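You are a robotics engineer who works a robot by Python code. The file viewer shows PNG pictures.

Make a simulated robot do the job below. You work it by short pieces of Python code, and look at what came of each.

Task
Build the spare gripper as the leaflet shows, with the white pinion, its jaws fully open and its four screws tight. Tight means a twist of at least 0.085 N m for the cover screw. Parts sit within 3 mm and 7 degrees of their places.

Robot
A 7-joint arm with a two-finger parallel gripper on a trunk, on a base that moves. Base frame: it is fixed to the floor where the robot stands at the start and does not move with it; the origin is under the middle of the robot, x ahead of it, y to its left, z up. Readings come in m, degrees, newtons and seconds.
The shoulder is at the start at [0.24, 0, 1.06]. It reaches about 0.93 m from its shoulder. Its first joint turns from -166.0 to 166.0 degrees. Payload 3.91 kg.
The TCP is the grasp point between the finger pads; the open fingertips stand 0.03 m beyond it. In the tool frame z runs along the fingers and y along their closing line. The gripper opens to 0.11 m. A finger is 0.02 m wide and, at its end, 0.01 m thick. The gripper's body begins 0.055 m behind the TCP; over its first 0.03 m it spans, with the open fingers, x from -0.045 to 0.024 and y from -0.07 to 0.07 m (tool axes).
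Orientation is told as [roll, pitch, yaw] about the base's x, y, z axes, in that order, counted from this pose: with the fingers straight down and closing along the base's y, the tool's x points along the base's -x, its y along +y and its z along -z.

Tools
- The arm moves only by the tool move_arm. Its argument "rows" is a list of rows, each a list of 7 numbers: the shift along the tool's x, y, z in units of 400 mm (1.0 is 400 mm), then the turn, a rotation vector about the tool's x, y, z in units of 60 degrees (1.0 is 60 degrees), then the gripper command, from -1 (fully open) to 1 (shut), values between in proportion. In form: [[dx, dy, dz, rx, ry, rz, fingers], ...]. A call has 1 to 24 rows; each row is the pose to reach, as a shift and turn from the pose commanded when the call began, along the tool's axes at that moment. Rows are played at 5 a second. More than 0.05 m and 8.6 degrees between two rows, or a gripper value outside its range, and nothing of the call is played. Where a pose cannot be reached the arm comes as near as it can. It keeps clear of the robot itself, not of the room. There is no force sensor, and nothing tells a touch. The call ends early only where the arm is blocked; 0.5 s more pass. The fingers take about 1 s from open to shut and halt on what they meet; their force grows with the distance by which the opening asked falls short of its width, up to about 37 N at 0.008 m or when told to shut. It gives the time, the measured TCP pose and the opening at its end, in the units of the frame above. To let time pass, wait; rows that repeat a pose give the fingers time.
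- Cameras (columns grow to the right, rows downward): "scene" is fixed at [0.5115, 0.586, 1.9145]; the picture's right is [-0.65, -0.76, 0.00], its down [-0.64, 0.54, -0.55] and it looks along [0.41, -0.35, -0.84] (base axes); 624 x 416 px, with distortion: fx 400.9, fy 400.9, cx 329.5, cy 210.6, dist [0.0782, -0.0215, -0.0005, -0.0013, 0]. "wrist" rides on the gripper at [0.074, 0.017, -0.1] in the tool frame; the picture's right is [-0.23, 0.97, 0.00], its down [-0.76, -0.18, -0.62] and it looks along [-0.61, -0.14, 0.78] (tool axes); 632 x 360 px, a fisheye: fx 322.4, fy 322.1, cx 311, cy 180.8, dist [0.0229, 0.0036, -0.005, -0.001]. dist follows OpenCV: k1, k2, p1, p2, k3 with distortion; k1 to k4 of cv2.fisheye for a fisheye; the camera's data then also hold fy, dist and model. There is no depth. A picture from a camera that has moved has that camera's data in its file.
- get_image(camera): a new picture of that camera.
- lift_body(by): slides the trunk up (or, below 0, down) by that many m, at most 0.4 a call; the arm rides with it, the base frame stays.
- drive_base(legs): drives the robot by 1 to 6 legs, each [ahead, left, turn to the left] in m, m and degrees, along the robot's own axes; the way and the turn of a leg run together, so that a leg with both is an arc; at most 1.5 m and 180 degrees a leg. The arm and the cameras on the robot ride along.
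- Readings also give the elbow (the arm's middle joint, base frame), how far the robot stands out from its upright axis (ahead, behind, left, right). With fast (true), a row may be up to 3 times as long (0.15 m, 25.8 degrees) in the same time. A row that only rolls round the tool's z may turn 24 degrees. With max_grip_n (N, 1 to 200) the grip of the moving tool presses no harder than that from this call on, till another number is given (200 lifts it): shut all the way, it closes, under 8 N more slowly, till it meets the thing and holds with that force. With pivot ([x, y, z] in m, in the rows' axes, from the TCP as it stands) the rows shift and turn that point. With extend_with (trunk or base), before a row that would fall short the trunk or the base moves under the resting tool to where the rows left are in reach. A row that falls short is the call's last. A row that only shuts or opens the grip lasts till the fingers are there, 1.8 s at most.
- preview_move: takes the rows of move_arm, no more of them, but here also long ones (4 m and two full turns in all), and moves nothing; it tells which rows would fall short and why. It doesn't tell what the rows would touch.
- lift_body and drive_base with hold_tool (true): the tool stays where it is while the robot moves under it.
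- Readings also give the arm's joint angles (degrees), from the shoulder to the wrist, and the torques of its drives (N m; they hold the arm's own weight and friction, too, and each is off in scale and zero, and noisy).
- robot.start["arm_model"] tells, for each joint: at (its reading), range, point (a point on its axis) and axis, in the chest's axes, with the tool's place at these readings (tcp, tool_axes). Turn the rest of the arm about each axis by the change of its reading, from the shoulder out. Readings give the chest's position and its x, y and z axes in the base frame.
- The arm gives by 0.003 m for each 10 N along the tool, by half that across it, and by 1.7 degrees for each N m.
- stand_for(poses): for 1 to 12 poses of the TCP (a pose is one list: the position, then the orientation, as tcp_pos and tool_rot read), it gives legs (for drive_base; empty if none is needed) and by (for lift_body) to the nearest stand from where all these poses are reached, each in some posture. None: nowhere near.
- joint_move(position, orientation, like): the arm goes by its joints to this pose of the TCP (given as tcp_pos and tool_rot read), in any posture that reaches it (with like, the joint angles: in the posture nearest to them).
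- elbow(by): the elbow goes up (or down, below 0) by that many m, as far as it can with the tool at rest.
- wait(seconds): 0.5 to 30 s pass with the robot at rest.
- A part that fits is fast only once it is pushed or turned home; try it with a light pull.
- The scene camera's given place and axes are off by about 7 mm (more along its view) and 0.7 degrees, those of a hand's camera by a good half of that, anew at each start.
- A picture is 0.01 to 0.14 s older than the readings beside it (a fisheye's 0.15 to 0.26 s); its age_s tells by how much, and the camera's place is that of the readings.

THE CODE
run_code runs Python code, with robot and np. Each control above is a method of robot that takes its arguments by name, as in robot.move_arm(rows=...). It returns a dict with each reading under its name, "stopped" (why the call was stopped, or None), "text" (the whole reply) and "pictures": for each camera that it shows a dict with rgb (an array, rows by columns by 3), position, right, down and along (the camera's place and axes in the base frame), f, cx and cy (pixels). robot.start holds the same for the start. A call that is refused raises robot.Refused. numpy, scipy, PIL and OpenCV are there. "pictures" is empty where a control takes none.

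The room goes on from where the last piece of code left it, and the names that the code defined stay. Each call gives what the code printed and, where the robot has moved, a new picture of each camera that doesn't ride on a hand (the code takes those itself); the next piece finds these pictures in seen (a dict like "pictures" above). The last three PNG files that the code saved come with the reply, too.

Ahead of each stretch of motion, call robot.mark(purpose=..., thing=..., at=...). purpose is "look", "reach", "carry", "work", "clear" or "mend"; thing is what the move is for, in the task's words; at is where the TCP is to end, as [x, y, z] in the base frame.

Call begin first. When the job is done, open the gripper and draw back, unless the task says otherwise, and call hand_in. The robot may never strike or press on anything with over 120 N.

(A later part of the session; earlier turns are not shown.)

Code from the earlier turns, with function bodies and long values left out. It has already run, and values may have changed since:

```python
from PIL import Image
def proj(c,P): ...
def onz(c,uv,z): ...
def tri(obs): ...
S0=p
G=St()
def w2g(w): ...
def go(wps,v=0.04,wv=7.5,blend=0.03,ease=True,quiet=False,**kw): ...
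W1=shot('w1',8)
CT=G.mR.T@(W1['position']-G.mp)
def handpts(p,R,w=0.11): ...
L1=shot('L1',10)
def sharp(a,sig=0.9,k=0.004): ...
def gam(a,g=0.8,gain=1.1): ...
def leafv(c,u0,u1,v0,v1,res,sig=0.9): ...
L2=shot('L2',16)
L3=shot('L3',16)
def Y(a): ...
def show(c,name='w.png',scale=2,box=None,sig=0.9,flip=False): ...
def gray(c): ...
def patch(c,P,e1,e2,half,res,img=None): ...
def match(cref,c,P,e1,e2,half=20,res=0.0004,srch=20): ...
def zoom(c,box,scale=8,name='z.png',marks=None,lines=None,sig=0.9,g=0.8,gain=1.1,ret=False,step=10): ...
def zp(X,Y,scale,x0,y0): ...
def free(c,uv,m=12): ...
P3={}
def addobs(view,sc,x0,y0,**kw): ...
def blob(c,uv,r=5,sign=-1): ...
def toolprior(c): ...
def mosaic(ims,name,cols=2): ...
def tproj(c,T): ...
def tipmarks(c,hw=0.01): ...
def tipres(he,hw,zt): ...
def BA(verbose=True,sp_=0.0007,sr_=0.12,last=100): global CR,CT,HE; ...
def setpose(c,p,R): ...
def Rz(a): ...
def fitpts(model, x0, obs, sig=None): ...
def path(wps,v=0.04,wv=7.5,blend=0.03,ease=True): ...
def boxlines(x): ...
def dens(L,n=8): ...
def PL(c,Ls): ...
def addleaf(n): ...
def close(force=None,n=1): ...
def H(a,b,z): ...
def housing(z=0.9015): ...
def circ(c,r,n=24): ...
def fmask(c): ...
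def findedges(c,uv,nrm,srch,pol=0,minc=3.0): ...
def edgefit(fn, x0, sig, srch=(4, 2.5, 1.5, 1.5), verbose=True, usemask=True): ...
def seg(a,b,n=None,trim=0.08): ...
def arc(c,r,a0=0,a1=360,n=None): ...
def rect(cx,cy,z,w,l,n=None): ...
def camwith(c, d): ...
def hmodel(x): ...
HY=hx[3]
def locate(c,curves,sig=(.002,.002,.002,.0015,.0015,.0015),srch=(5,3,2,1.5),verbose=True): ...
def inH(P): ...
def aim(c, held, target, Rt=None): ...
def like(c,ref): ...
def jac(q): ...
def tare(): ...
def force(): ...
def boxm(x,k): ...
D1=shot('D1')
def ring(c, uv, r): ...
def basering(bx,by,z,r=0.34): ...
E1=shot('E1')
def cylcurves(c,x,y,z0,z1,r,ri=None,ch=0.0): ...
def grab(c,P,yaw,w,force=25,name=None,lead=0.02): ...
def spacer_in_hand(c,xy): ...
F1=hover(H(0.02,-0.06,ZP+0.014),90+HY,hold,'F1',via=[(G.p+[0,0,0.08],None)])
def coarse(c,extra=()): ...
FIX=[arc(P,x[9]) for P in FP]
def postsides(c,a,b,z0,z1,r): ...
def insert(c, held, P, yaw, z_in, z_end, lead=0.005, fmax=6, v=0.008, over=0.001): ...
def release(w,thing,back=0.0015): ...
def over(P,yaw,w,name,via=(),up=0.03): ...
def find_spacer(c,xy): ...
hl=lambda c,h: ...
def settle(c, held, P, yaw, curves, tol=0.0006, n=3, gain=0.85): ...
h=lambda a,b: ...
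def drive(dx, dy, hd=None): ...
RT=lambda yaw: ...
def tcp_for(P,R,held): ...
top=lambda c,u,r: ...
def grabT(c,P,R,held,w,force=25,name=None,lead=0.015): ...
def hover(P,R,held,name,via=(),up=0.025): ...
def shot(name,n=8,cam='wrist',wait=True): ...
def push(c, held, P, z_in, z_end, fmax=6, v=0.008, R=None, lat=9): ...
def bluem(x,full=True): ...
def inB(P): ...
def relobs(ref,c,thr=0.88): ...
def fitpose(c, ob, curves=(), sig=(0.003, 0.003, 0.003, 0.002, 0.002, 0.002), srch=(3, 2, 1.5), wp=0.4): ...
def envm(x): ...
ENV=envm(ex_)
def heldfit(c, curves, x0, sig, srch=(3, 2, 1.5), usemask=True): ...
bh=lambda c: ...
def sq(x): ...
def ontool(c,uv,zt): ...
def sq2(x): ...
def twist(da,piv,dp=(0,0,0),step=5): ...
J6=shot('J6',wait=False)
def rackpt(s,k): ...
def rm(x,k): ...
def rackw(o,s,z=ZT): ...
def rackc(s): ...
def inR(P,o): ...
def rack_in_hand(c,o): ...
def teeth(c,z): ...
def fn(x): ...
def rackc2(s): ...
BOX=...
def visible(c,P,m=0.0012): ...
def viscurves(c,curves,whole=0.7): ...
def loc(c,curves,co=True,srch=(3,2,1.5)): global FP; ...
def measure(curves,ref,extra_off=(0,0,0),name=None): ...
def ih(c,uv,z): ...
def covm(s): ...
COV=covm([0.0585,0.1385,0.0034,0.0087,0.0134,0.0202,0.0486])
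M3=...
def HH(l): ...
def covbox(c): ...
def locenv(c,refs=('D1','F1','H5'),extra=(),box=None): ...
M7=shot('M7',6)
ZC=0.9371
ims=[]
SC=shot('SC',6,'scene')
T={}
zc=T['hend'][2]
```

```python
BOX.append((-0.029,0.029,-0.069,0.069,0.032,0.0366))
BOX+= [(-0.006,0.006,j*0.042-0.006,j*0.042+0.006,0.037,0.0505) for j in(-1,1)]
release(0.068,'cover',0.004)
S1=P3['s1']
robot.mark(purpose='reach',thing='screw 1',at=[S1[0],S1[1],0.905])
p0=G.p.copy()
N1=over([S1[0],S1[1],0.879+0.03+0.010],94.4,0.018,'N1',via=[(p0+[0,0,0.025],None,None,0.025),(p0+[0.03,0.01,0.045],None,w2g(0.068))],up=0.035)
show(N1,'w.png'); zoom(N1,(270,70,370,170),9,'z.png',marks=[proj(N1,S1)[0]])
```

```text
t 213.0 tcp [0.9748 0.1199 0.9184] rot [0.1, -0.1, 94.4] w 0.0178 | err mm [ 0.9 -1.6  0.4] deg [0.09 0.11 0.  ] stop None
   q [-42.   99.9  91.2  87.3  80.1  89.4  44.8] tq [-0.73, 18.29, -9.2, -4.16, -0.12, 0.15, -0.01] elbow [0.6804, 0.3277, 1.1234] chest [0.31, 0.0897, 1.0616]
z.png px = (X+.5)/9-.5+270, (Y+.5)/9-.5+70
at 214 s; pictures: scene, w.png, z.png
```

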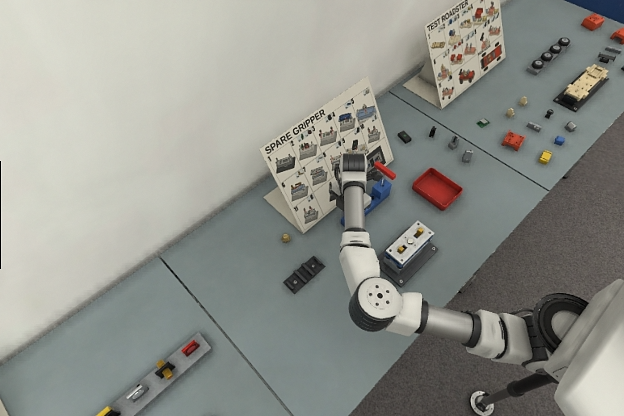

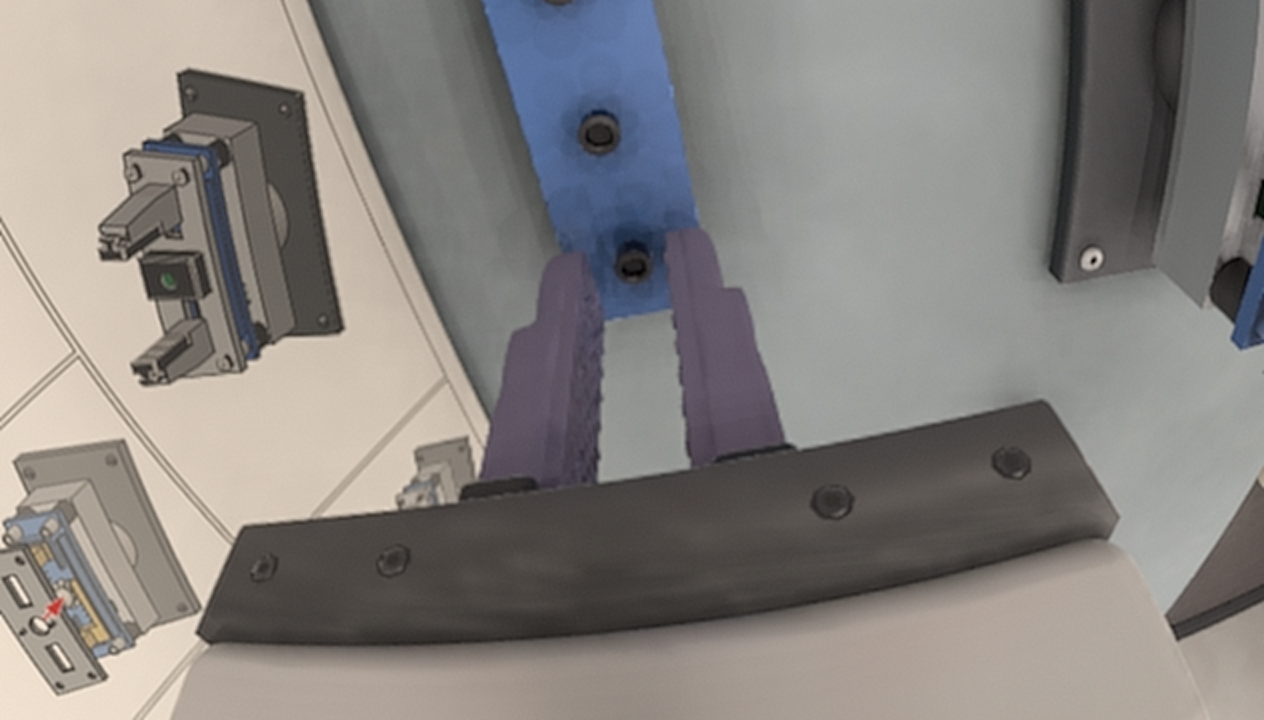

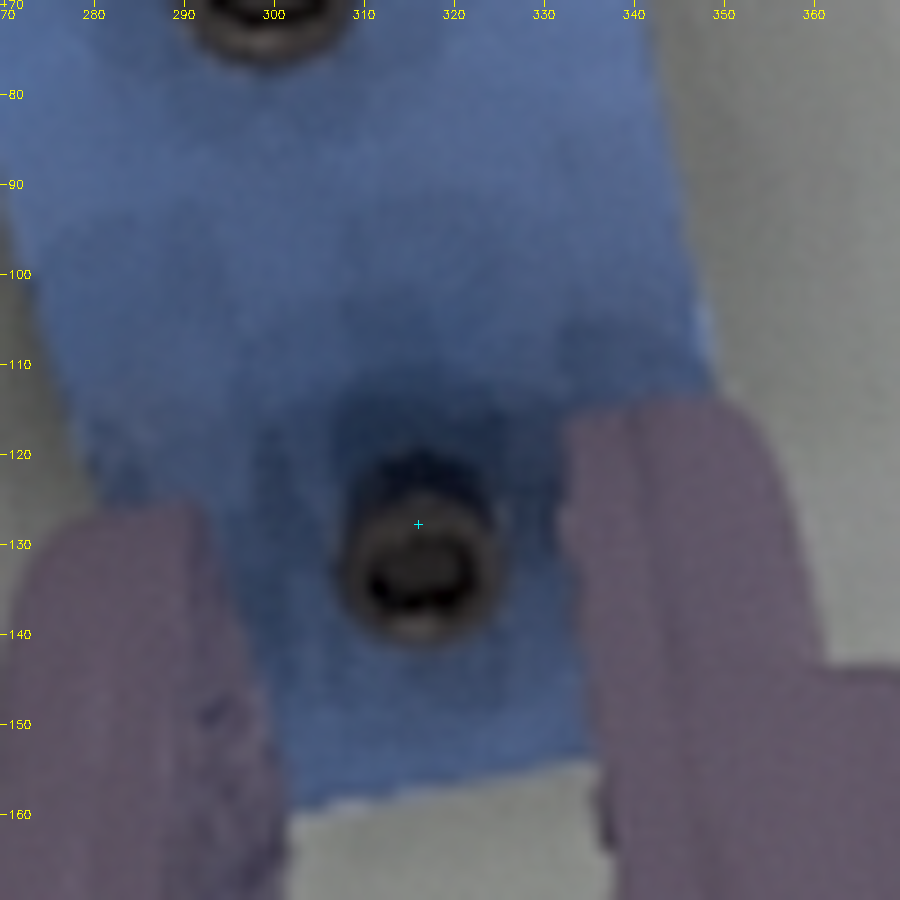

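```python
def relobs2(ref,c,thr=0.88): return [(P,u) for P,u in relobs(ref,c,thr) if min(np.linalg.norm(P-P3[k]) for k in('s1','s2','s3','s4'))>1e-6]
ob=[o for r in ('D1','F1','M5','J6') for o in relobs2(globals()[r],N1)]
print(len(ob))
cv=viscurves(N1,ENV+FIX); fitpose(N1,ob,cv,sig=(.002,.002,.002,.0015,.0015,.002))
BARM=lambda y:[seg(y[:3]+Rz(y[3])@[i*y[4]/2,-0.1,0],y[:3]+Rz(y[3])@[i*y[4]/2,0,0]) for i in(-1,1)]+[seg(y[:3]+Rz(y[3])@[-y[4]/2,0,0],y[:3]+Rz(y[3])@[y[4]/2,0,0])]
cams=[N1,F1,J6,D1,M7,M3]
y0=np.r_[(P3['bNLt']+P3['bFLt'])/2,4.45,0.035]
yb=edgefit(lambda y:[(c,proj(c,l)) for c in [N1,F1,D1,M7,M3] for l in BARM(y)],y0,[.002,.002,.002,.3,.001],srch=(4,3,2,1.5))
zoom(N1,(260,40,360,170),7,'z.png',lines=[proj(N1,l) for l in BARM(yb)]+[proj(N1,arc(P3[k]+[0,0,dz],0.0045)) for k in('s1','s2') for dz in (0,)])
print(tri([(N1,(316.5,133)),(M7,(101.3,194.3)),(M3,(114.3,179))]),tri([(N1,(300,67)),(M7,(79,162.3)),(M3,(94.3,147.8))]))
ims=[zoom(c,(u[0]-30,u[1]-45,u[0]+30,u[1]+15),8,ret=True,marks=[proj(c,P3[k])[0] for k in('s1','s2')]) for c in (M7,M3,D1,F1) for u in [proj(c,P3['s1'])[0]]]
mosaic(ims,'z2.png')
```

```text
105
pose: 105 pts 39 edge, med 1.92 px, sd mm [0.08 0.06 0.05] tool [0.9765 0.1208 0.9171] [-0.01 -0.02 94.47] -cmd [ 2.6 -0.7 -0.9] [ 0.02 -0.01  0.07]
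Traceback (most recent call last):
  File "code121", line 8, in <module>
    yb=edgefit(lambda y:[(c,proj(c,l)) for c in [N1,F1,D1,M7,M3] for l in BARM(y)],y0,[.002,.002,.002,.3,.001],srch=(4,3,2,1.5))
  File "code22", line 51, in edgefit
    r0=f(z); J=approx_derivative(f,z,method='2-point',abs_step=1e-4).reshape(len(r0),-1); w=1/(1+(r0/(s*0.8))**2)
               ~~~~~~~~~~~~~~~~~^^^^^^^^^^^^^^^^^^^^^^^^^^^^^^^^^^^^
  File "code22", line 48, in f
    return np.concatenate([(((uv-e)*n).sum(1)*wt)[ok] for (c,uv),(e,n,ok,wt) in zip(fn(x0+z*sig),D)])/0.4
                              ~~^~
ValueError: operands could not be broadcast together with shapes (50,2) (49,2)
at 214 s; pictures: none, as the robot has not moved
```

```python
BARM=lambda y:[seg(y[:3]+Rz(y[3])@[i*y[4]/2,-0.1,0],y[:3]+Rz(y[3])@[i*y[4]/2,0,0],40) for i in(-1,1)]+[seg(y[:3]+Rz(y[3])@[-y[4]/2,0,0],y[:3]+Rz(y[3])@[y[4]/2,0,0],14)]
yb=edgefit(lambda y:[(c,proj(c,l)) for c in [N1,F1,D1,M7,M3] for l in BARM(y)],y0,[.002,.002,.002,.3,.001],srch=(4,3,2,1.5))
zoom(N1,(260,40,360,170),7,'z.png',lines=[proj(N1,l) for l in BARM(yb)]+[proj(N1,arc(P3[k]+[0,0,dz],0.0045)) for k in('s1','s2') for dz in (0,)])
print(tri([(N1,(316.5,133)),(M7,(101.3,194.3)),(M3,(114.3,179))]),tri([(N1,(300,67)),(M7,(79,162.3)),(M3,(94.3,147.8))]))
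ims=[zoom(c,(u[0]-40,u[1]-45,u[0]+25,u[1]+20),8,ret=True,marks=[proj(c,P3[k])[0] for k in('s1','s2')],lines=[proj(c,l) for l in BARM(yb)]) for c in (M7,M3,D1,F1) for u in [proj(c,P3['s1'])[0]]]
mosaic(ims,'z2.png')
```

```text
edgefit n=423 med 0.20 px
  x [0.9749 0.1408 0.8736 4.3698 0.0361] 
 sd [0.0001 0.0001 0.0001 0.0626 0.    ]
z.png px = (X+.5)/7-.5+260, (Y+.5)/7-.5+40
(array([0.9765, 0.1217, 0.8801]), [0.8253056371251875, 0.3516292124078507, 0.13267950012312846]) (array([0.9788, 0.0862, 0.881 ]), [0.6320013056359773, 0.2943325490983274, 0.1569609983352262])
at 214 s; pictures: z.png, z2.png
```

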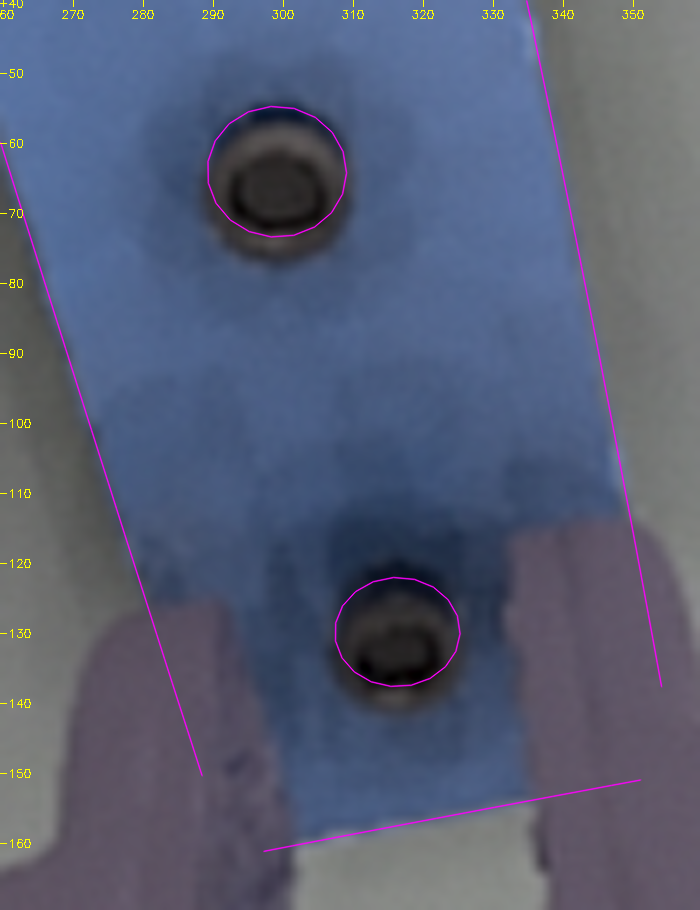

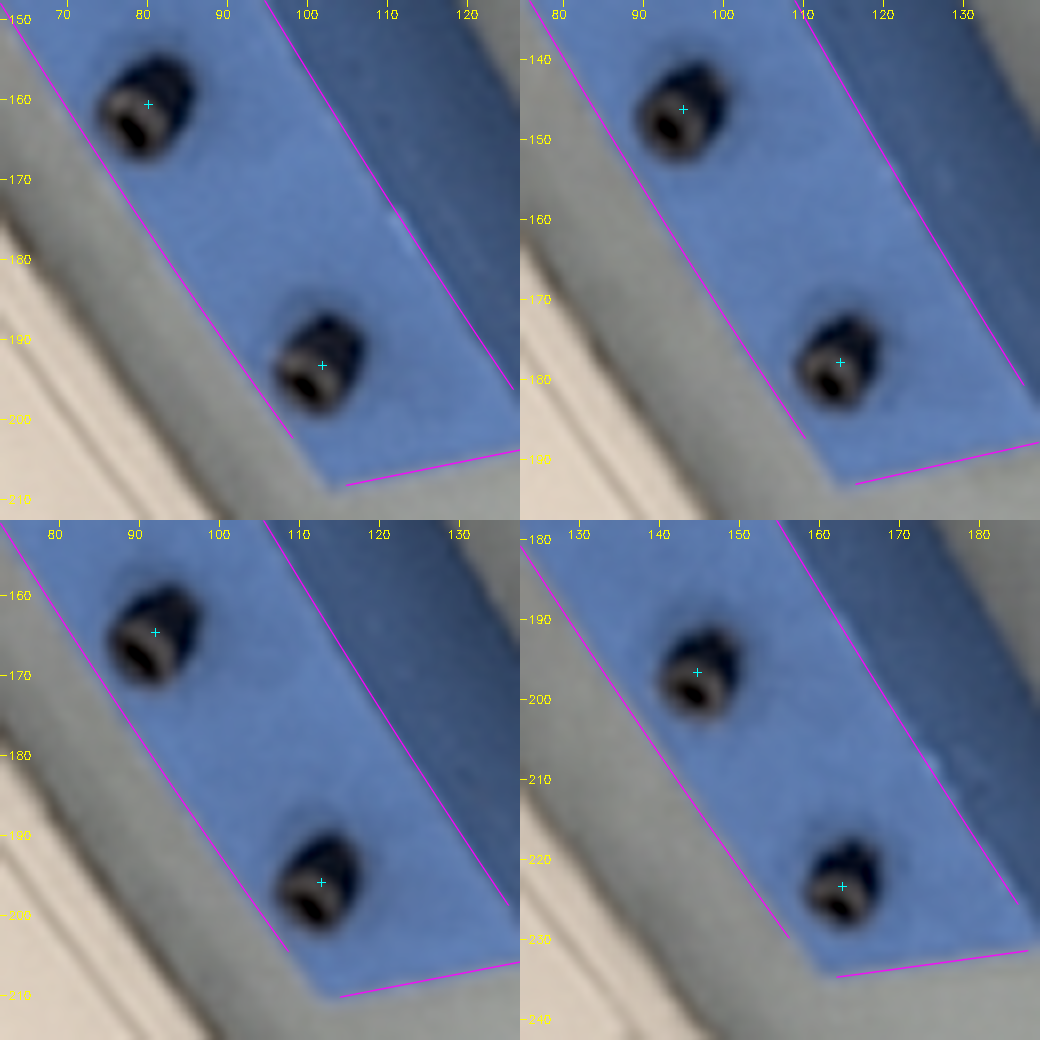

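```python
def cylsil(c,P,r,h):
    # outline of an upright cylinder, top centre P
    d=c['position']-P; a=np.degrees(np.arctan2(d[1],d[0]))
    return [arc(P,r,a+95,a+265,11),arc(P-[0,0,h],r,a-75,a+75,9)]
SK=('s1','s2','s3','s4')
def scr(y):
    out=[]
    for c in (N1,M7,M3,D1,F1,J6):
        for i,k in enumerate(SK):
            if c is N1 and i>1: continue
            out+=[(c,proj(c,l)) for l in cylsil(c,np.r_[y[2*i:2*i+2],y[8]],y[9],y[10])]
    return out
ys=edgefit(scr,np.r_[np.concatenate([P3[k][:2]+[0,0.0005] for k in SK]),0.881,0.0048,0.007],[.002]*8+[.002,.0005,.002],srch=(2.5,2,1.5))
zoom(N1,(280,45,350,150),8,'z.png',lines=[u for c,u in scr(ys) if c is N1],g=0.6)
```

```text
edgefit n=438 med 0.31 px
  x [0.9769 0.1215 0.9795 0.0865 0.9822 0.0514 0.9846 0.0164 0.8815 0.0044 0.006 ] 
 sd [0.0001 0.0001 0.0001 0.0001 0.0001 0.0001 0.0001 0.0001 0.0001 0.0001 0.0002]
z.png px = (X+.5)/8-.5+280, (Y+.5)/8-.5+45
at 214 s; pictures: z.png
```

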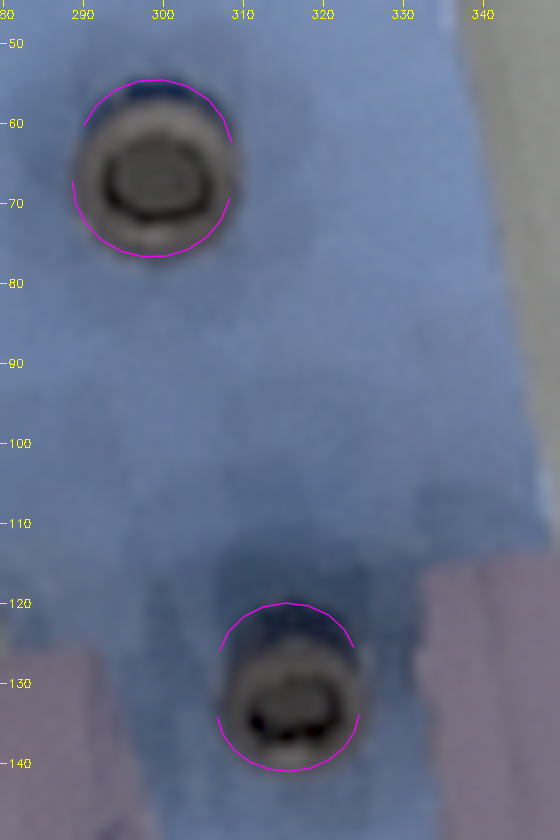

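```python
SP={k:np.r_[ys[2*i:2*i+2],ys[8]] for i,k in enumerate(SK)}; ZBAR=yb[2]
N2=grab(N1,[0.9767,0.1215,ZBAR+0.030+0.0013],94.4,0.017,force=25,name='N2',lead=0.006)
print(G.r['grip_width'])
ob=[o for r in ('N1',) for o in relobs2(globals()[r],N2)]; fitpose(N2,ob,viscurves(N2,ENV+FIX)+BARM(yb)[:2],sig=(.002,.002,.002,.0015,.0015,.002))
zoom(N2,(280,95,350,175),10,'z.png',g=0.6,lines=[proj(N2,l) for l in cylsil(N2,SP['s1'],0.0047,0.007)])
```

```text
t 215.2 tcp [0.9762 0.1212 0.906 ] rot [0.0, -0.1, 94.4] w 0.0093 | err mm [ 2.1 -1.   0.1] deg [0.12 0.   0.07] stop None
   q [-41.9  99.   92.   87.4  80.9  88.5  44.8] tq [-1.13, 16.89, -8.36, -3.56, -0.12, 0.1, -0.04] elbow [0.6784, 0.3316, 1.1154] chest [0.3099, 0.0897, 1.0617]
0.0092
pose: 33 pts 99 edge, med 1.39 px, sd mm [0.03 0.05 0.05] tool [0.9775 0.1209 0.9058] [-0.07  0.02 94.53] -cmd [ 3.3 -1.3 -0.1] [ 0.01 -0.08  0.19]
z.png px = (X+.5)/10-.5+280, (Y+.5)/10-.5+95
at 216 s; pictures: scene, z.png
```

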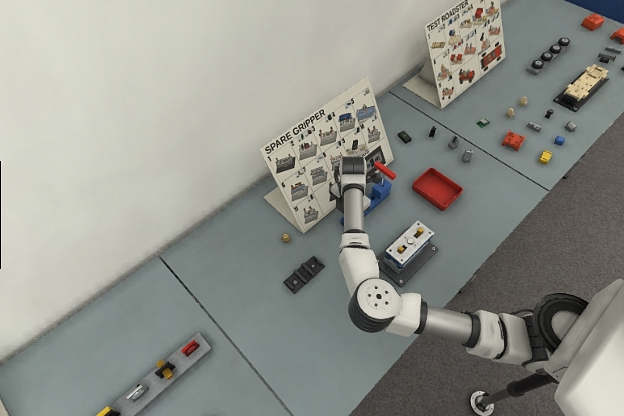

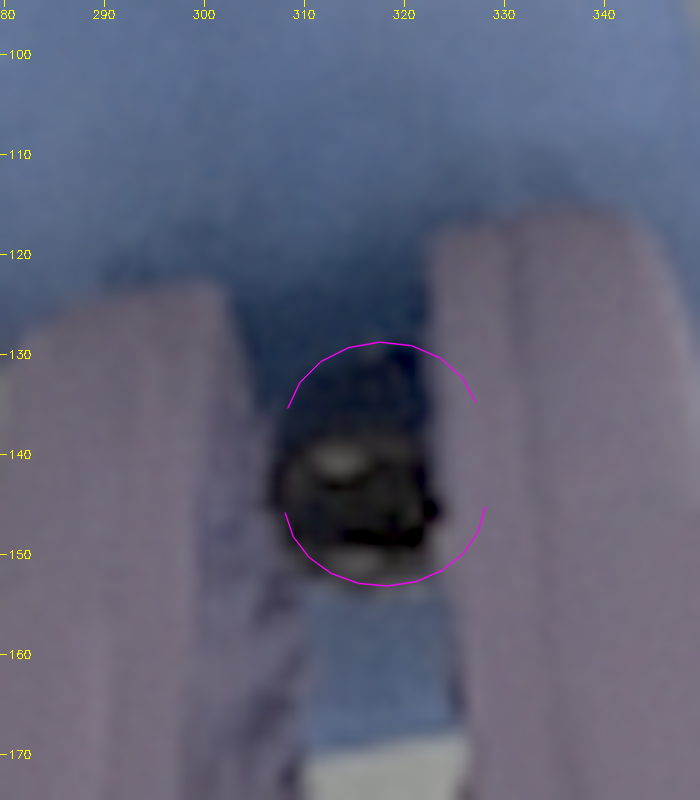

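```python
hh=N2['R'].T@(SP['s1']-N2['p']); print(hh)
HOLE={'FL':(0.02,0.06),'NL':(-0.02,0.06),'FR':(0.02,-0.06),'NR':(-0.02,-0.06)}
robot.mark(purpose='carry',thing='screw 1',at=list(H(0.02,0.06,ZC+0.036)))
p0=G.p.copy()
N3=hover(H(0.02,0.06,ZC+0.020),94.48,np.array([hh[0],0,0.030]),'N3',via=[(p0+[0,0,0.018],None,None,0.015),(p0+[-0.02,0,0.08],None)],up=0.018)
show(N3,'w.png'); zoom(N3,(280,85,350,175),10,'z.png',g=0.6)
```

```text
[-0.0006  0.0006  0.0243]
t 218.1 tcp [0.7997 0.1312 0.9895] rot [0.0, -0.1, 94.4] w 0.0092 | err mm [ 2.7 -1.2  3.4] deg [ 0.1   0.01 -0.08] stop None
   q [-64.5 106.3  77.3 121.4  69.6  92.   30.9] tq [-0.65, 12.78, -7.94, -5.22, -0.05, 0.09, -0.05] elbow [0.5671, 0.4058, 1.173] chest [0.31, 0.0897, 1.0617]
z.png px = (X+.5)/10-.5+280, (Y+.5)/10-.5+85
at 219 s; pictures: scene, w.png, z.png
```

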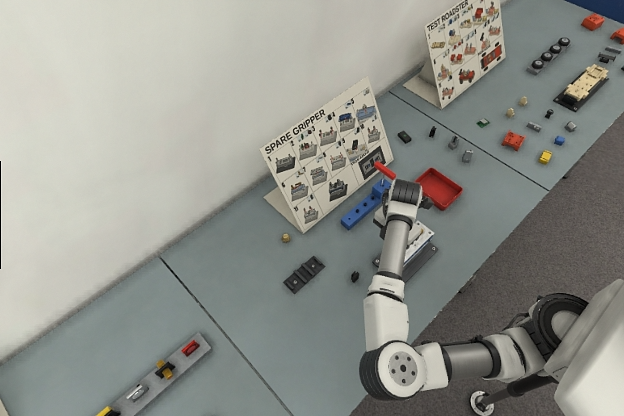

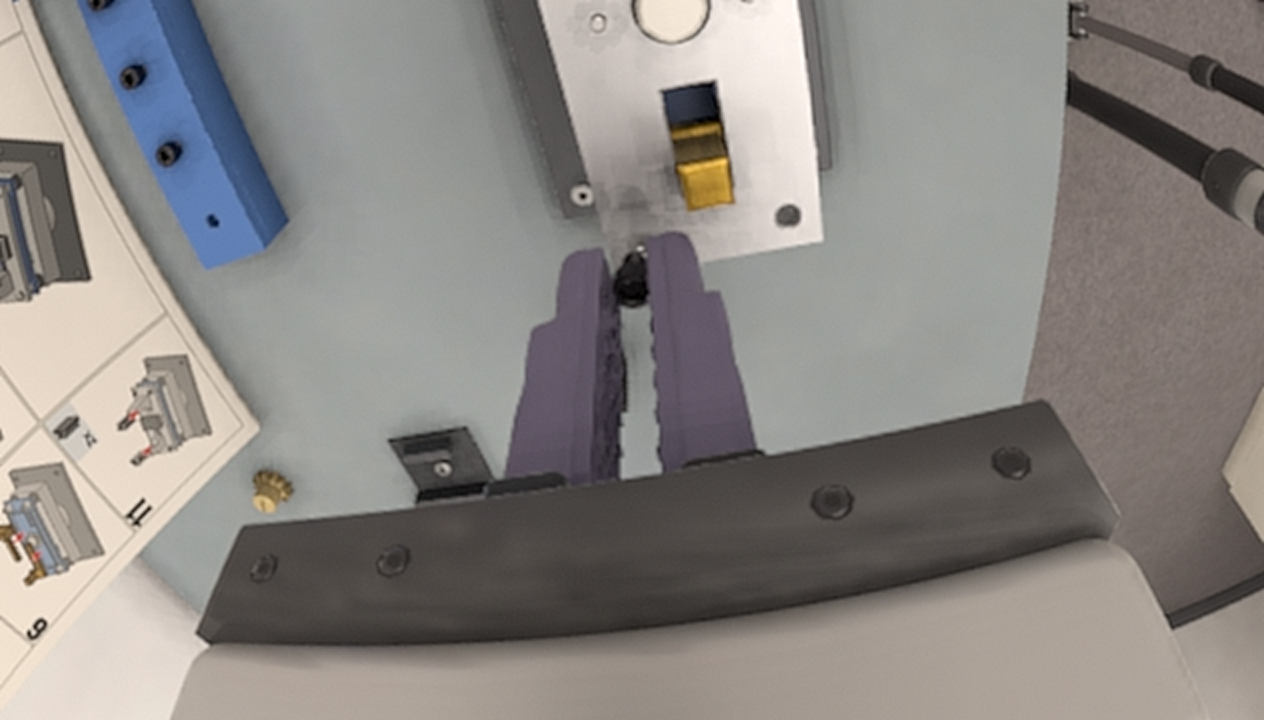

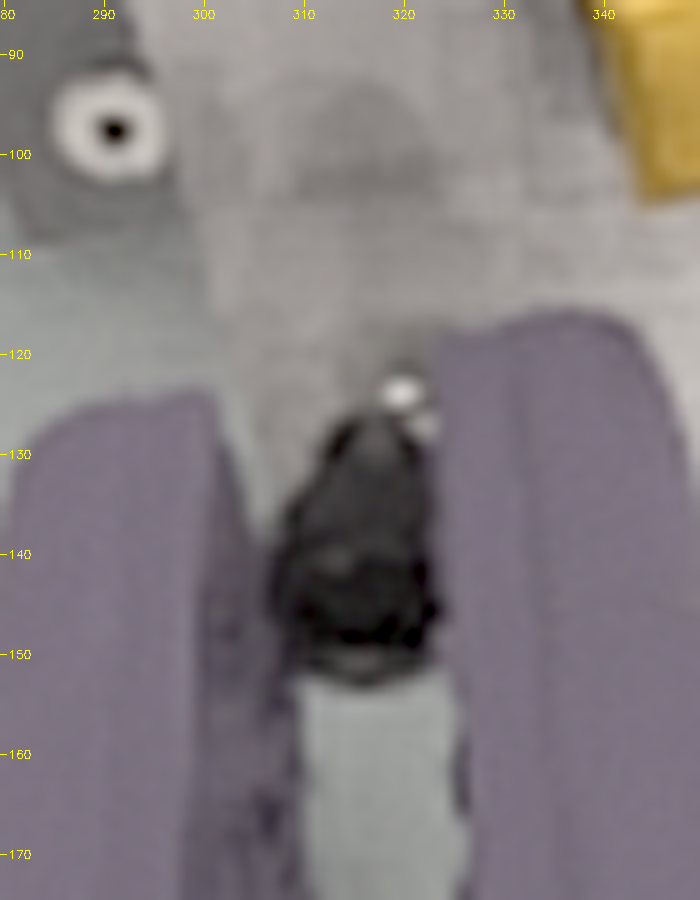

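```python
cv=loc(N3,FIX+ENV,co=False); ob=[o for r in ('N1','M5','F1') for o in relobs2(globals()[r],N3)]; fitpose(N3,ob,cv+BARM(yb),sig=(.002,.002,.002,.0015,.0015,.002))
def covat(y): return [H(y[0],y[1],y[2])+l@Rz(HY+y[3]).T for l in COV]
def visidx(c,cur): 
    B=BOX[:]; BOX[:]=[b for b in BOX if b[4]>0.036]
    v=[visible(c,l) for l in cur]; BOX[:]=B; return v
y0=np.r_[-0.0003,-0.0004,ZC,0]; vi=visidx(N3,covat(y0))
yc=edgefit(lambda y:[(N3,proj(N3,l[v])) for l,v in zip(covat(y),vi) if v.sum()>3],y0,[.001,.001,.0005,.3],srch=(3,2,1.5))
def T2(l): return tproj(l)
zoom(N3,(260,0,420,160),6,'z.png',lines=[proj(N3,l) for l in covat(yc)+FIX])
```

```text
pose: 0 pts 37 edge, med 0.88 px, sd mm [0.29 1.99 0.37] tool [0.8002 0.1321 0.985 ] [ 0.1  -0.03 94.52] -cmd [ 3.3 -0.3 -1.1] [0.02 0.1  0.04]
pose: 70 pts 126 edge, med 3.54 px, sd mm [0.12 0.24 0.08] tool [0.8012 0.1297 0.9878] [-0.13 -0.09 94.55] -cmd [ 4.3 -2.8  1.7] [ 0.1  -0.13  0.07]
edgefit n=140 med 0.22 px
  x [-0.0003 -0.001   0.9377 -0.0363] 
 sd [0.     0.0001 0.0001 0.0665]
z.png px = (X+.5)/6-.5+260, (Y+.5)/6-.5+0
at 219 s; pictures: z.png
```

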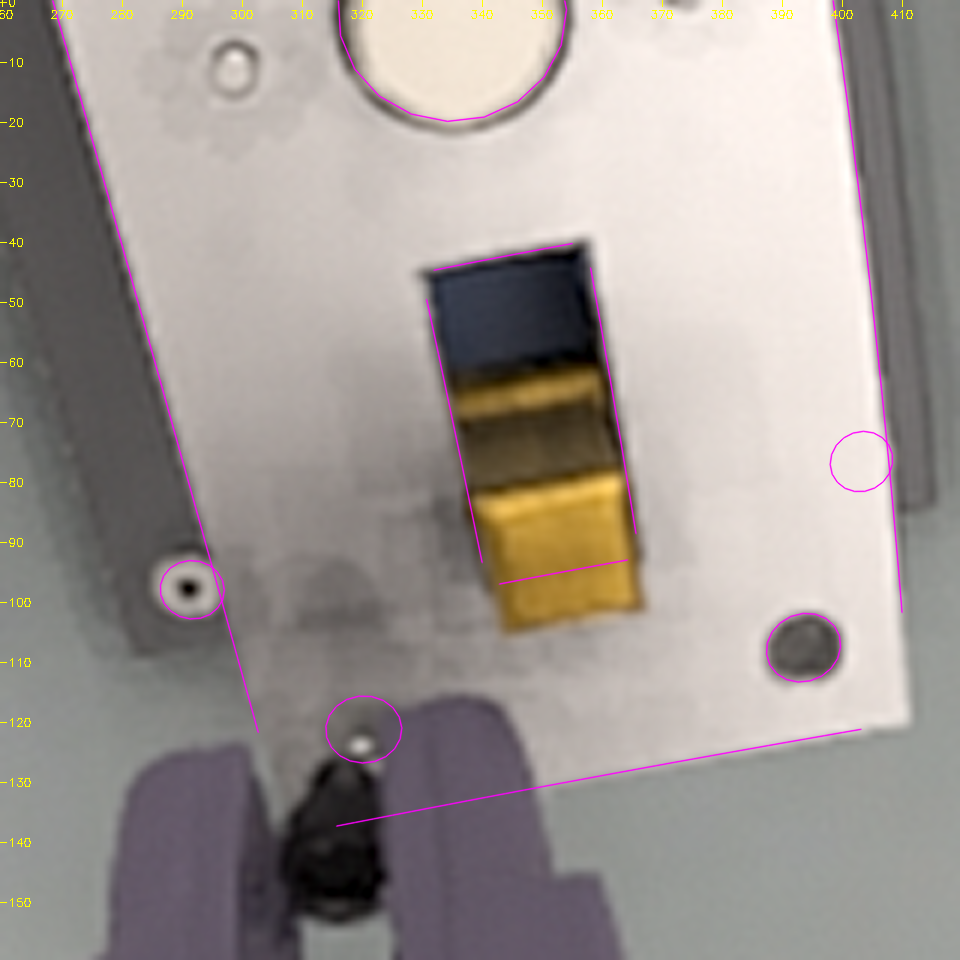

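```python
COVW=covat([-0.0003,-0.0004,ZC,0]); COVW=COVW[:8]+COVW[9:]
def loccov(c,skip=(),srch=(4,3,2,1.5)):
    B=BOX[:]; BOX[:]=[b for b in BOX if b[4]>0.036]
    cv=viscurves(c,[l for i,l in enumerate(COVW) if i not in skip],whole=0.9); BOX[:]=B
    fitpose(c,[],cv,sig=(.002,.002,.0015,.0015,.0015,.002),srch=srch); c['cv']=cv; return cv
loccov(N3,skip=(7,)); 
def scrsil(c,x,y,zt,L,rs=0.0025,tx=0):
    a=np.degrees(np.arctan2(CT[1],CT[0]))
    return [tproj(c,l) for l in (arc([x,y,zt],0.0047,a+100,a+260,11),arc([x,y,zt+0.007],0.0047,a-90,a+90,9),arc([x,y,zt+0.007+L],rs,a-90,a+90,9))]
ims=[zoom(N3,(295,110,340,160),12,ret=True,g=0.55,lines=scrsil(N3,-0.0006,0,0.0243,L)+[proj(N3,COVW[7])]) for L in (0.008,0.010,0.012)]
mosaic(ims,'z.png',3)
print(np.round(inH(N3['p']+N3['R']@[-0.0006,0,0.030])*1e3,1))
```

```text
pose: 0 pts 121 edge, med 0.31 px, sd mm [0.09 0.12 0.14] tool [0.8012 0.1302 0.9873] [-0.13 -0.03 94.55] -cmd [ 4.2 -2.2  1.2] [ 0.04 -0.13  0.07]
[21.7 58.1 57.3]
at 219 s; pictures: z.png
```

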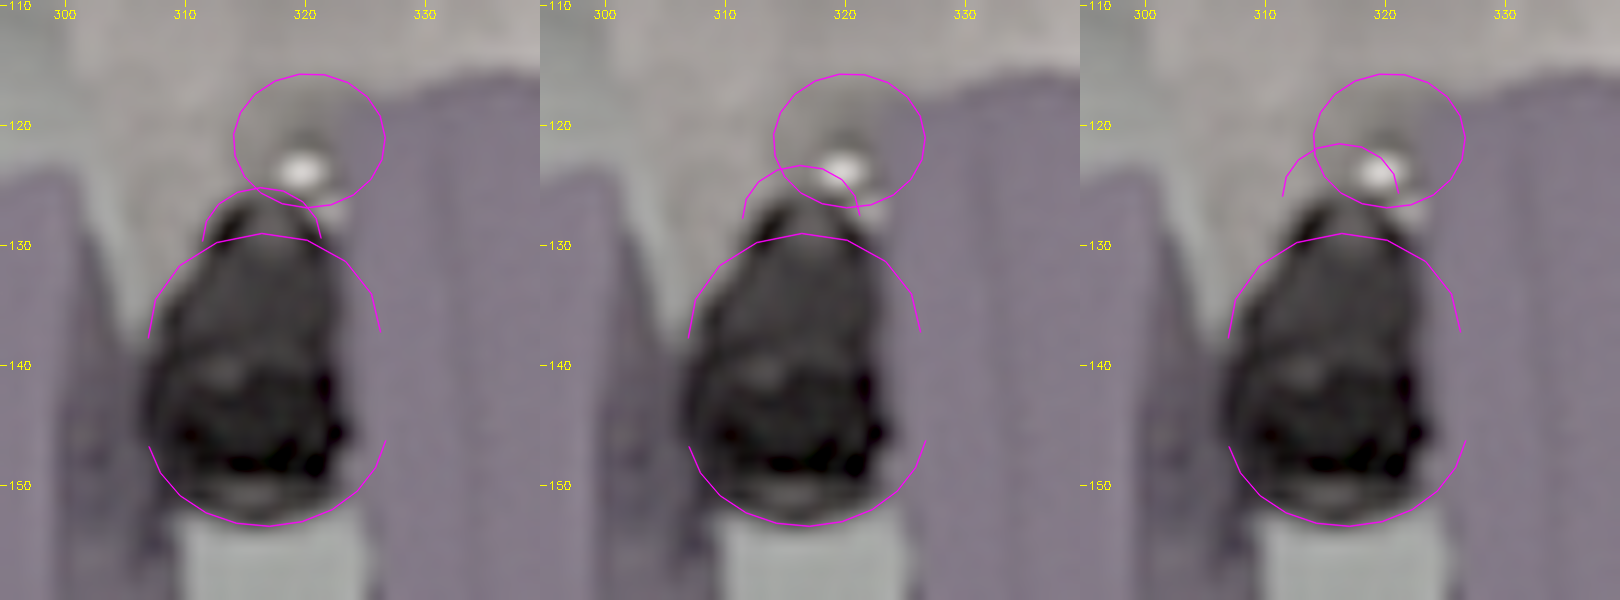

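```python
hold=np.array([-0.0005,0,0.040])
HP={k:H(a-0.0001,b-0.0002,ZC) for k,(a,b) in HOLE.items()}
p1,R1=aim(N3,hold,HP['FL']+[0,0,0.003],Y(94.48)); go([(p1+[0,0,0.003],R1,None,0.015),(p1,None,None,0.008)],blend=0.002,quiet=True)
N4=shot('N4',6); like(N4,N3); loccov(N4,skip=(7,)); print(np.round(inH(N4['p']+N4['R']@hold)*1e3,2))
zoom(N4,(285,100,350,165),12,'z.png',g=0.55,lines=scrsil(N4,-0.0005,0,0.0243,0.008)+[proj(N4,COVW[7])])
```

```text
pose: 0 pts 116 edge, med 0.66 px, sd mm [0.08 0.11 0.13] tool [0.7996 0.1318 0.9801] [-0.03  0.05 94.56] -cmd [ 4.5 -2.3  1.2] [-0.01 -0.16  0.15]
[20.2  59.7  40.05]
z.png px = (X+.5)/12-.5+285, (Y+.5)/12-.5+100
at 220 s; pictures: scene, z.png
```

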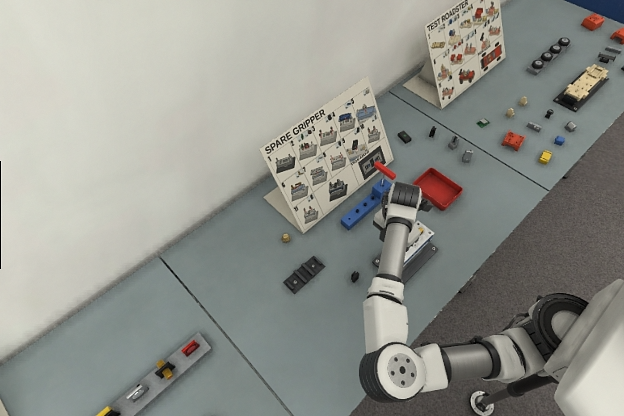

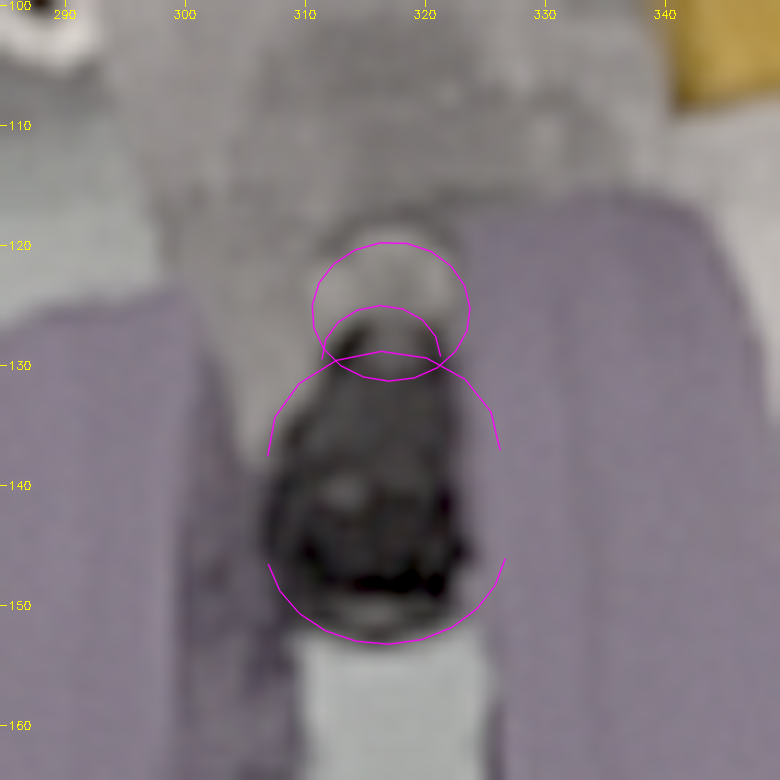

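```python
ok=push(N4,hold,HP['FL'],ZC-0.003,ZC-0.007,fmax=4,v=0.004); print(ok)
N5=shot('N5',6); like(N5,N4); loccov(N5,skip=(7,)); print(np.round(inH(N5['p']+N5['R']@hold)*1e3,2))
zoom(N5,(285,100,350,165),12,'z.png',g=0.55,lines=scrsil(N5,-0.0005,0,0.0243,0.008)+[proj(N5,COVW[7])])
```

```text
push N [-2.6  1.1 -1.7] dtq [-0.83 -0.82  0.57  1.09 -0.32  0.45  0.04]
t 221.8 tcp [0.7979 0.1325 0.9729] rot [-0.3, 0.1, 94.4] w 0.0092 | err mm [ 2.7 -1.5  4. ] deg [-0.04 -0.44 -0.01] stop None
   q [-65.2 105.1  79.1 123.   71.7  90.5  30.6] tq [-0.95, 12.25, -6.11, -4.24, -0.65, 0.96, 0.05] elbow [0.5623, 0.4087, 1.1602] chest [0.3102, 0.0896, 1.0617]
   push N [-3.8  1.5 -5.4] dtq [-0.23 -1.25  2.3   1.22 -0.51  0.76  0.04]
True
pose: 0 pts 115 edge, med 0.90 px, sd mm [0.07 0.1  0.12] tool [0.7992 0.1326 0.9701] [-0.05  0.14 94.53] -cmd [ 4.1 -1.5  1.2] [-0.09 -0.19  0.11]
[19.85 60.41 30.09]
z.png px = (X+.5)/12-.5+285, (Y+.5)/12-.5+100
at 222 s; pictures: scene, z.png
```

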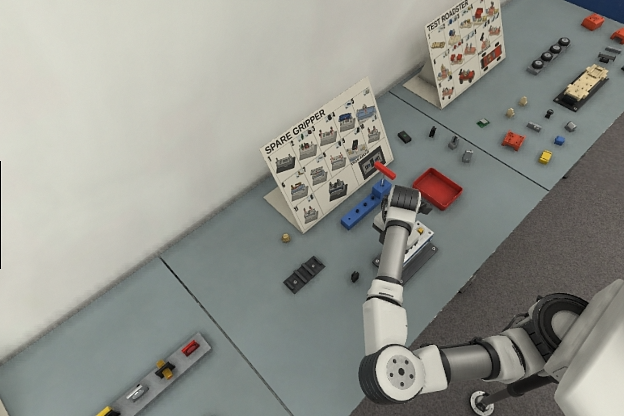

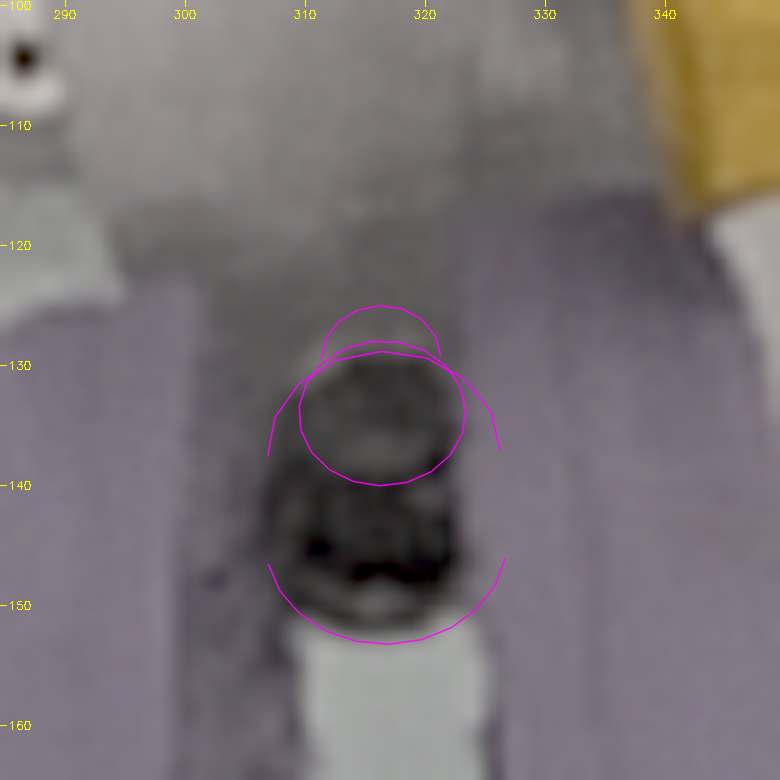

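```python
release(0.0155,'screw 1',0.001)
go([(G.p+[0,0,0.016],None,None,0.02)],quiet=True)
N6=shot('N6',6); like(N6,N4); loccov(N6,skip=(7,))
ims=[zoom(N6,(290,100,345,160),10,ret=True,g=0.55,lines=[proj(N6,l) for l in cylsil(N6,H(0.02,0.06,ZC+h),0.0047,0.007)]) for h in (0.008,0.0095,0.011)]
mosaic(ims,'z.png',3)
S=SP['s2']; robot.mark(purpose='reach',thing='screw 2',at=[S[0],S[1],0.905])
OFFB=np.array([0.0028,-0.001,-0.0006])
def overB(S,R,name,via,tip=0.008,w=0.017,off=OFFB,xt=0):
    R=Y(R) if np.isscalar(R) else R; p=S+[0,0,tip]-R@[xt,0,0.030]-off
    go(list(via)+[(p+[0,0,0.035],R,w2g(w)),(p,None,None,0.025)],blend=0.02)
    c=shot(name); setpose(c,c['cp']+off,c['cR']); return c
N7=overB(S,94.4,'N7',[(G.p+[0.02,0,0.015],None,w2g(0.017))])
show(N7,'w.png')
```

```text
pose: 0 pts 123 edge, med 2.55 px, sd mm [0.09 0.12 0.14] tool [0.7981 0.1328 0.9859] [-0.02  0.13 94.44] -cmd [ 2.9 -1.2 -0.1] [-0.08 -0.15  0.03]
t 226.8 tcp [0.9784 0.0833 0.9216] rot [-0.1, -0.2, 94.4] w 0.017 | err mm [ 1.7 -4.2  1.5] deg [ 0.21 -0.08 -0.  ] stop None
   q [-37.9 100.7  91.6  86.6  79.3  89.1  41.6] tq [-1.08, 18.12, -9.17, -4.06, -0.05, 0.13, -0.04] elbow [0.6952, 0.3099, 1.1291] chest [0.3101, 0.0897, 1.0616]
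at 227 s; pictures: scene, z.png, w.png
```

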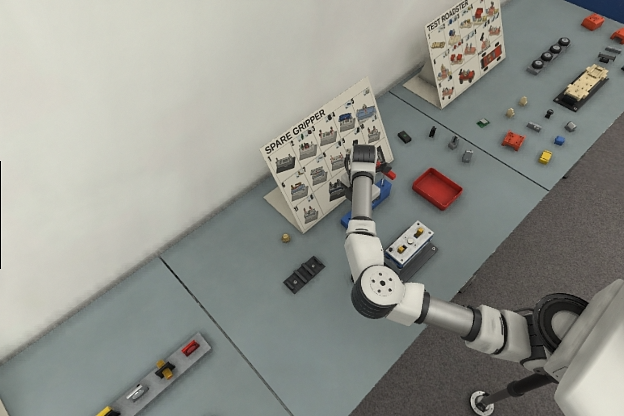

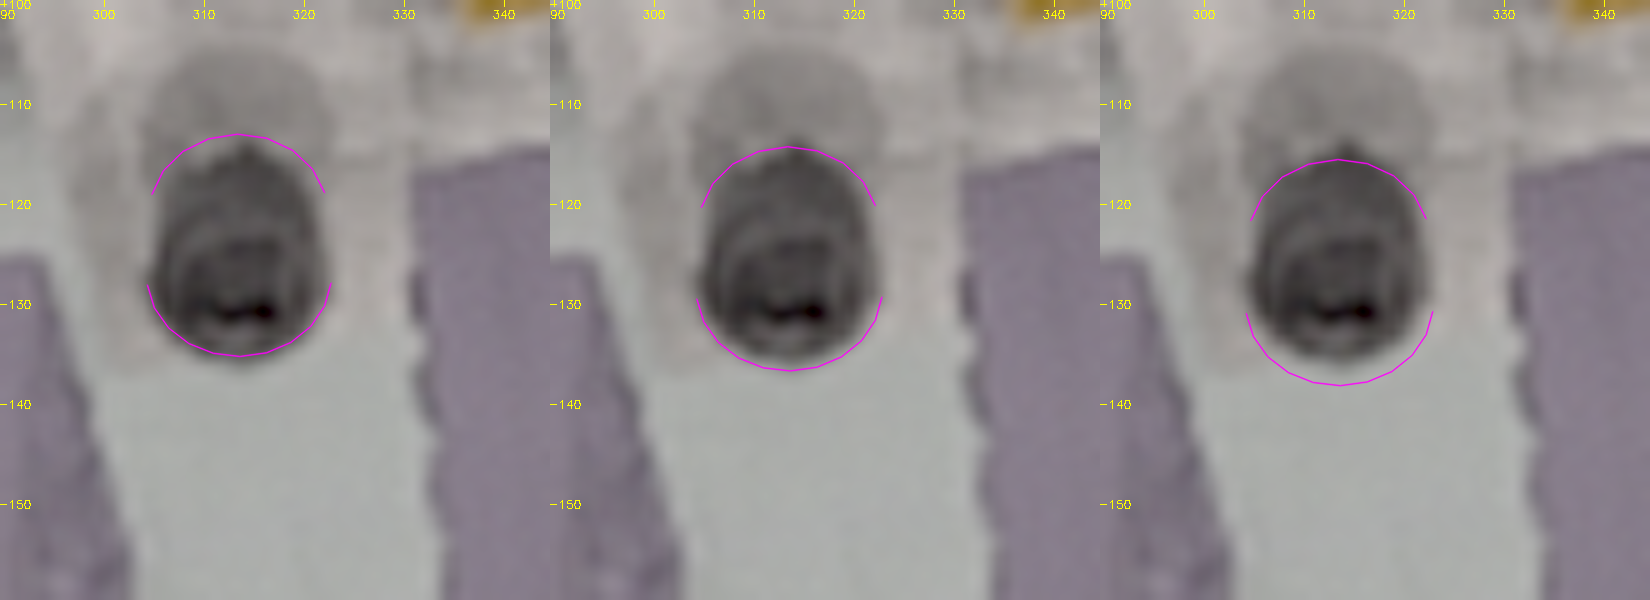

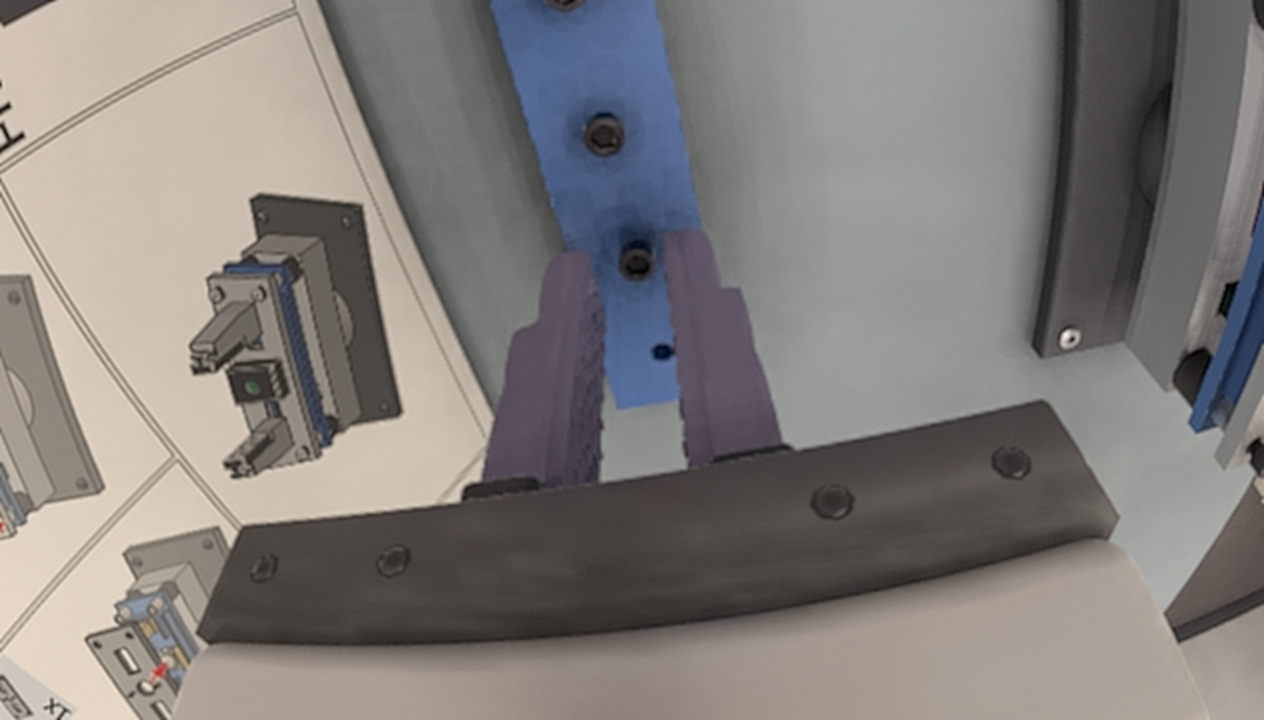

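```python
def locbar(c,ks,refs=('N1','F1','M5')):
    ob=[o for r in refs for o in relobs2(globals()[r],c)]
    cv=viscurves(c,ENV[1:]+FIX)+BARM(yb)+[l for k in ks for l in cylsil(c,SP[k],0.0044,0.006)]
    fitpose(c,ob,cv,sig=(.002,.002,.002,.0015,.0015,.002),srch=(4,3,2,1.5)); return cv
cv=locbar(N7,('s2','s3'))
zoom(N7,(270,45,350,150),7,'z.png',lines=[proj(N7,l) for l in cv],g=0.6)
SC=shot('SC',6,'scene')
for k in ('position','right','down','along'): SC[k]=S0[k]
cam=N7['position']
zoom(SC,(335,135,405,215),10,'z2.png',marks=[proj(SC,cam)[0],proj(SC,N7['p'])[0]],lines=[proj(SC,cam+arc([0,0,0],0.02))],g=0.6)
```

```text
pose: 74 pts 121 edge, med 1.60 px, sd mm [0.04 0.05 0.05] tool [0.9797 0.0838 0.9212] [-0.12 -0.04 94.52] -cmd [ 3.1 -3.7  1.2] [ 0.05 -0.12  0.12]
z.png px = (X+.5)/7-.5+270, (Y+.5)/7-.5+45
z2.png px = (X+.5)/10-.5+335, (Y+.5)/10-.5+135
at 227 s; pictures: z.png, z2.png
```

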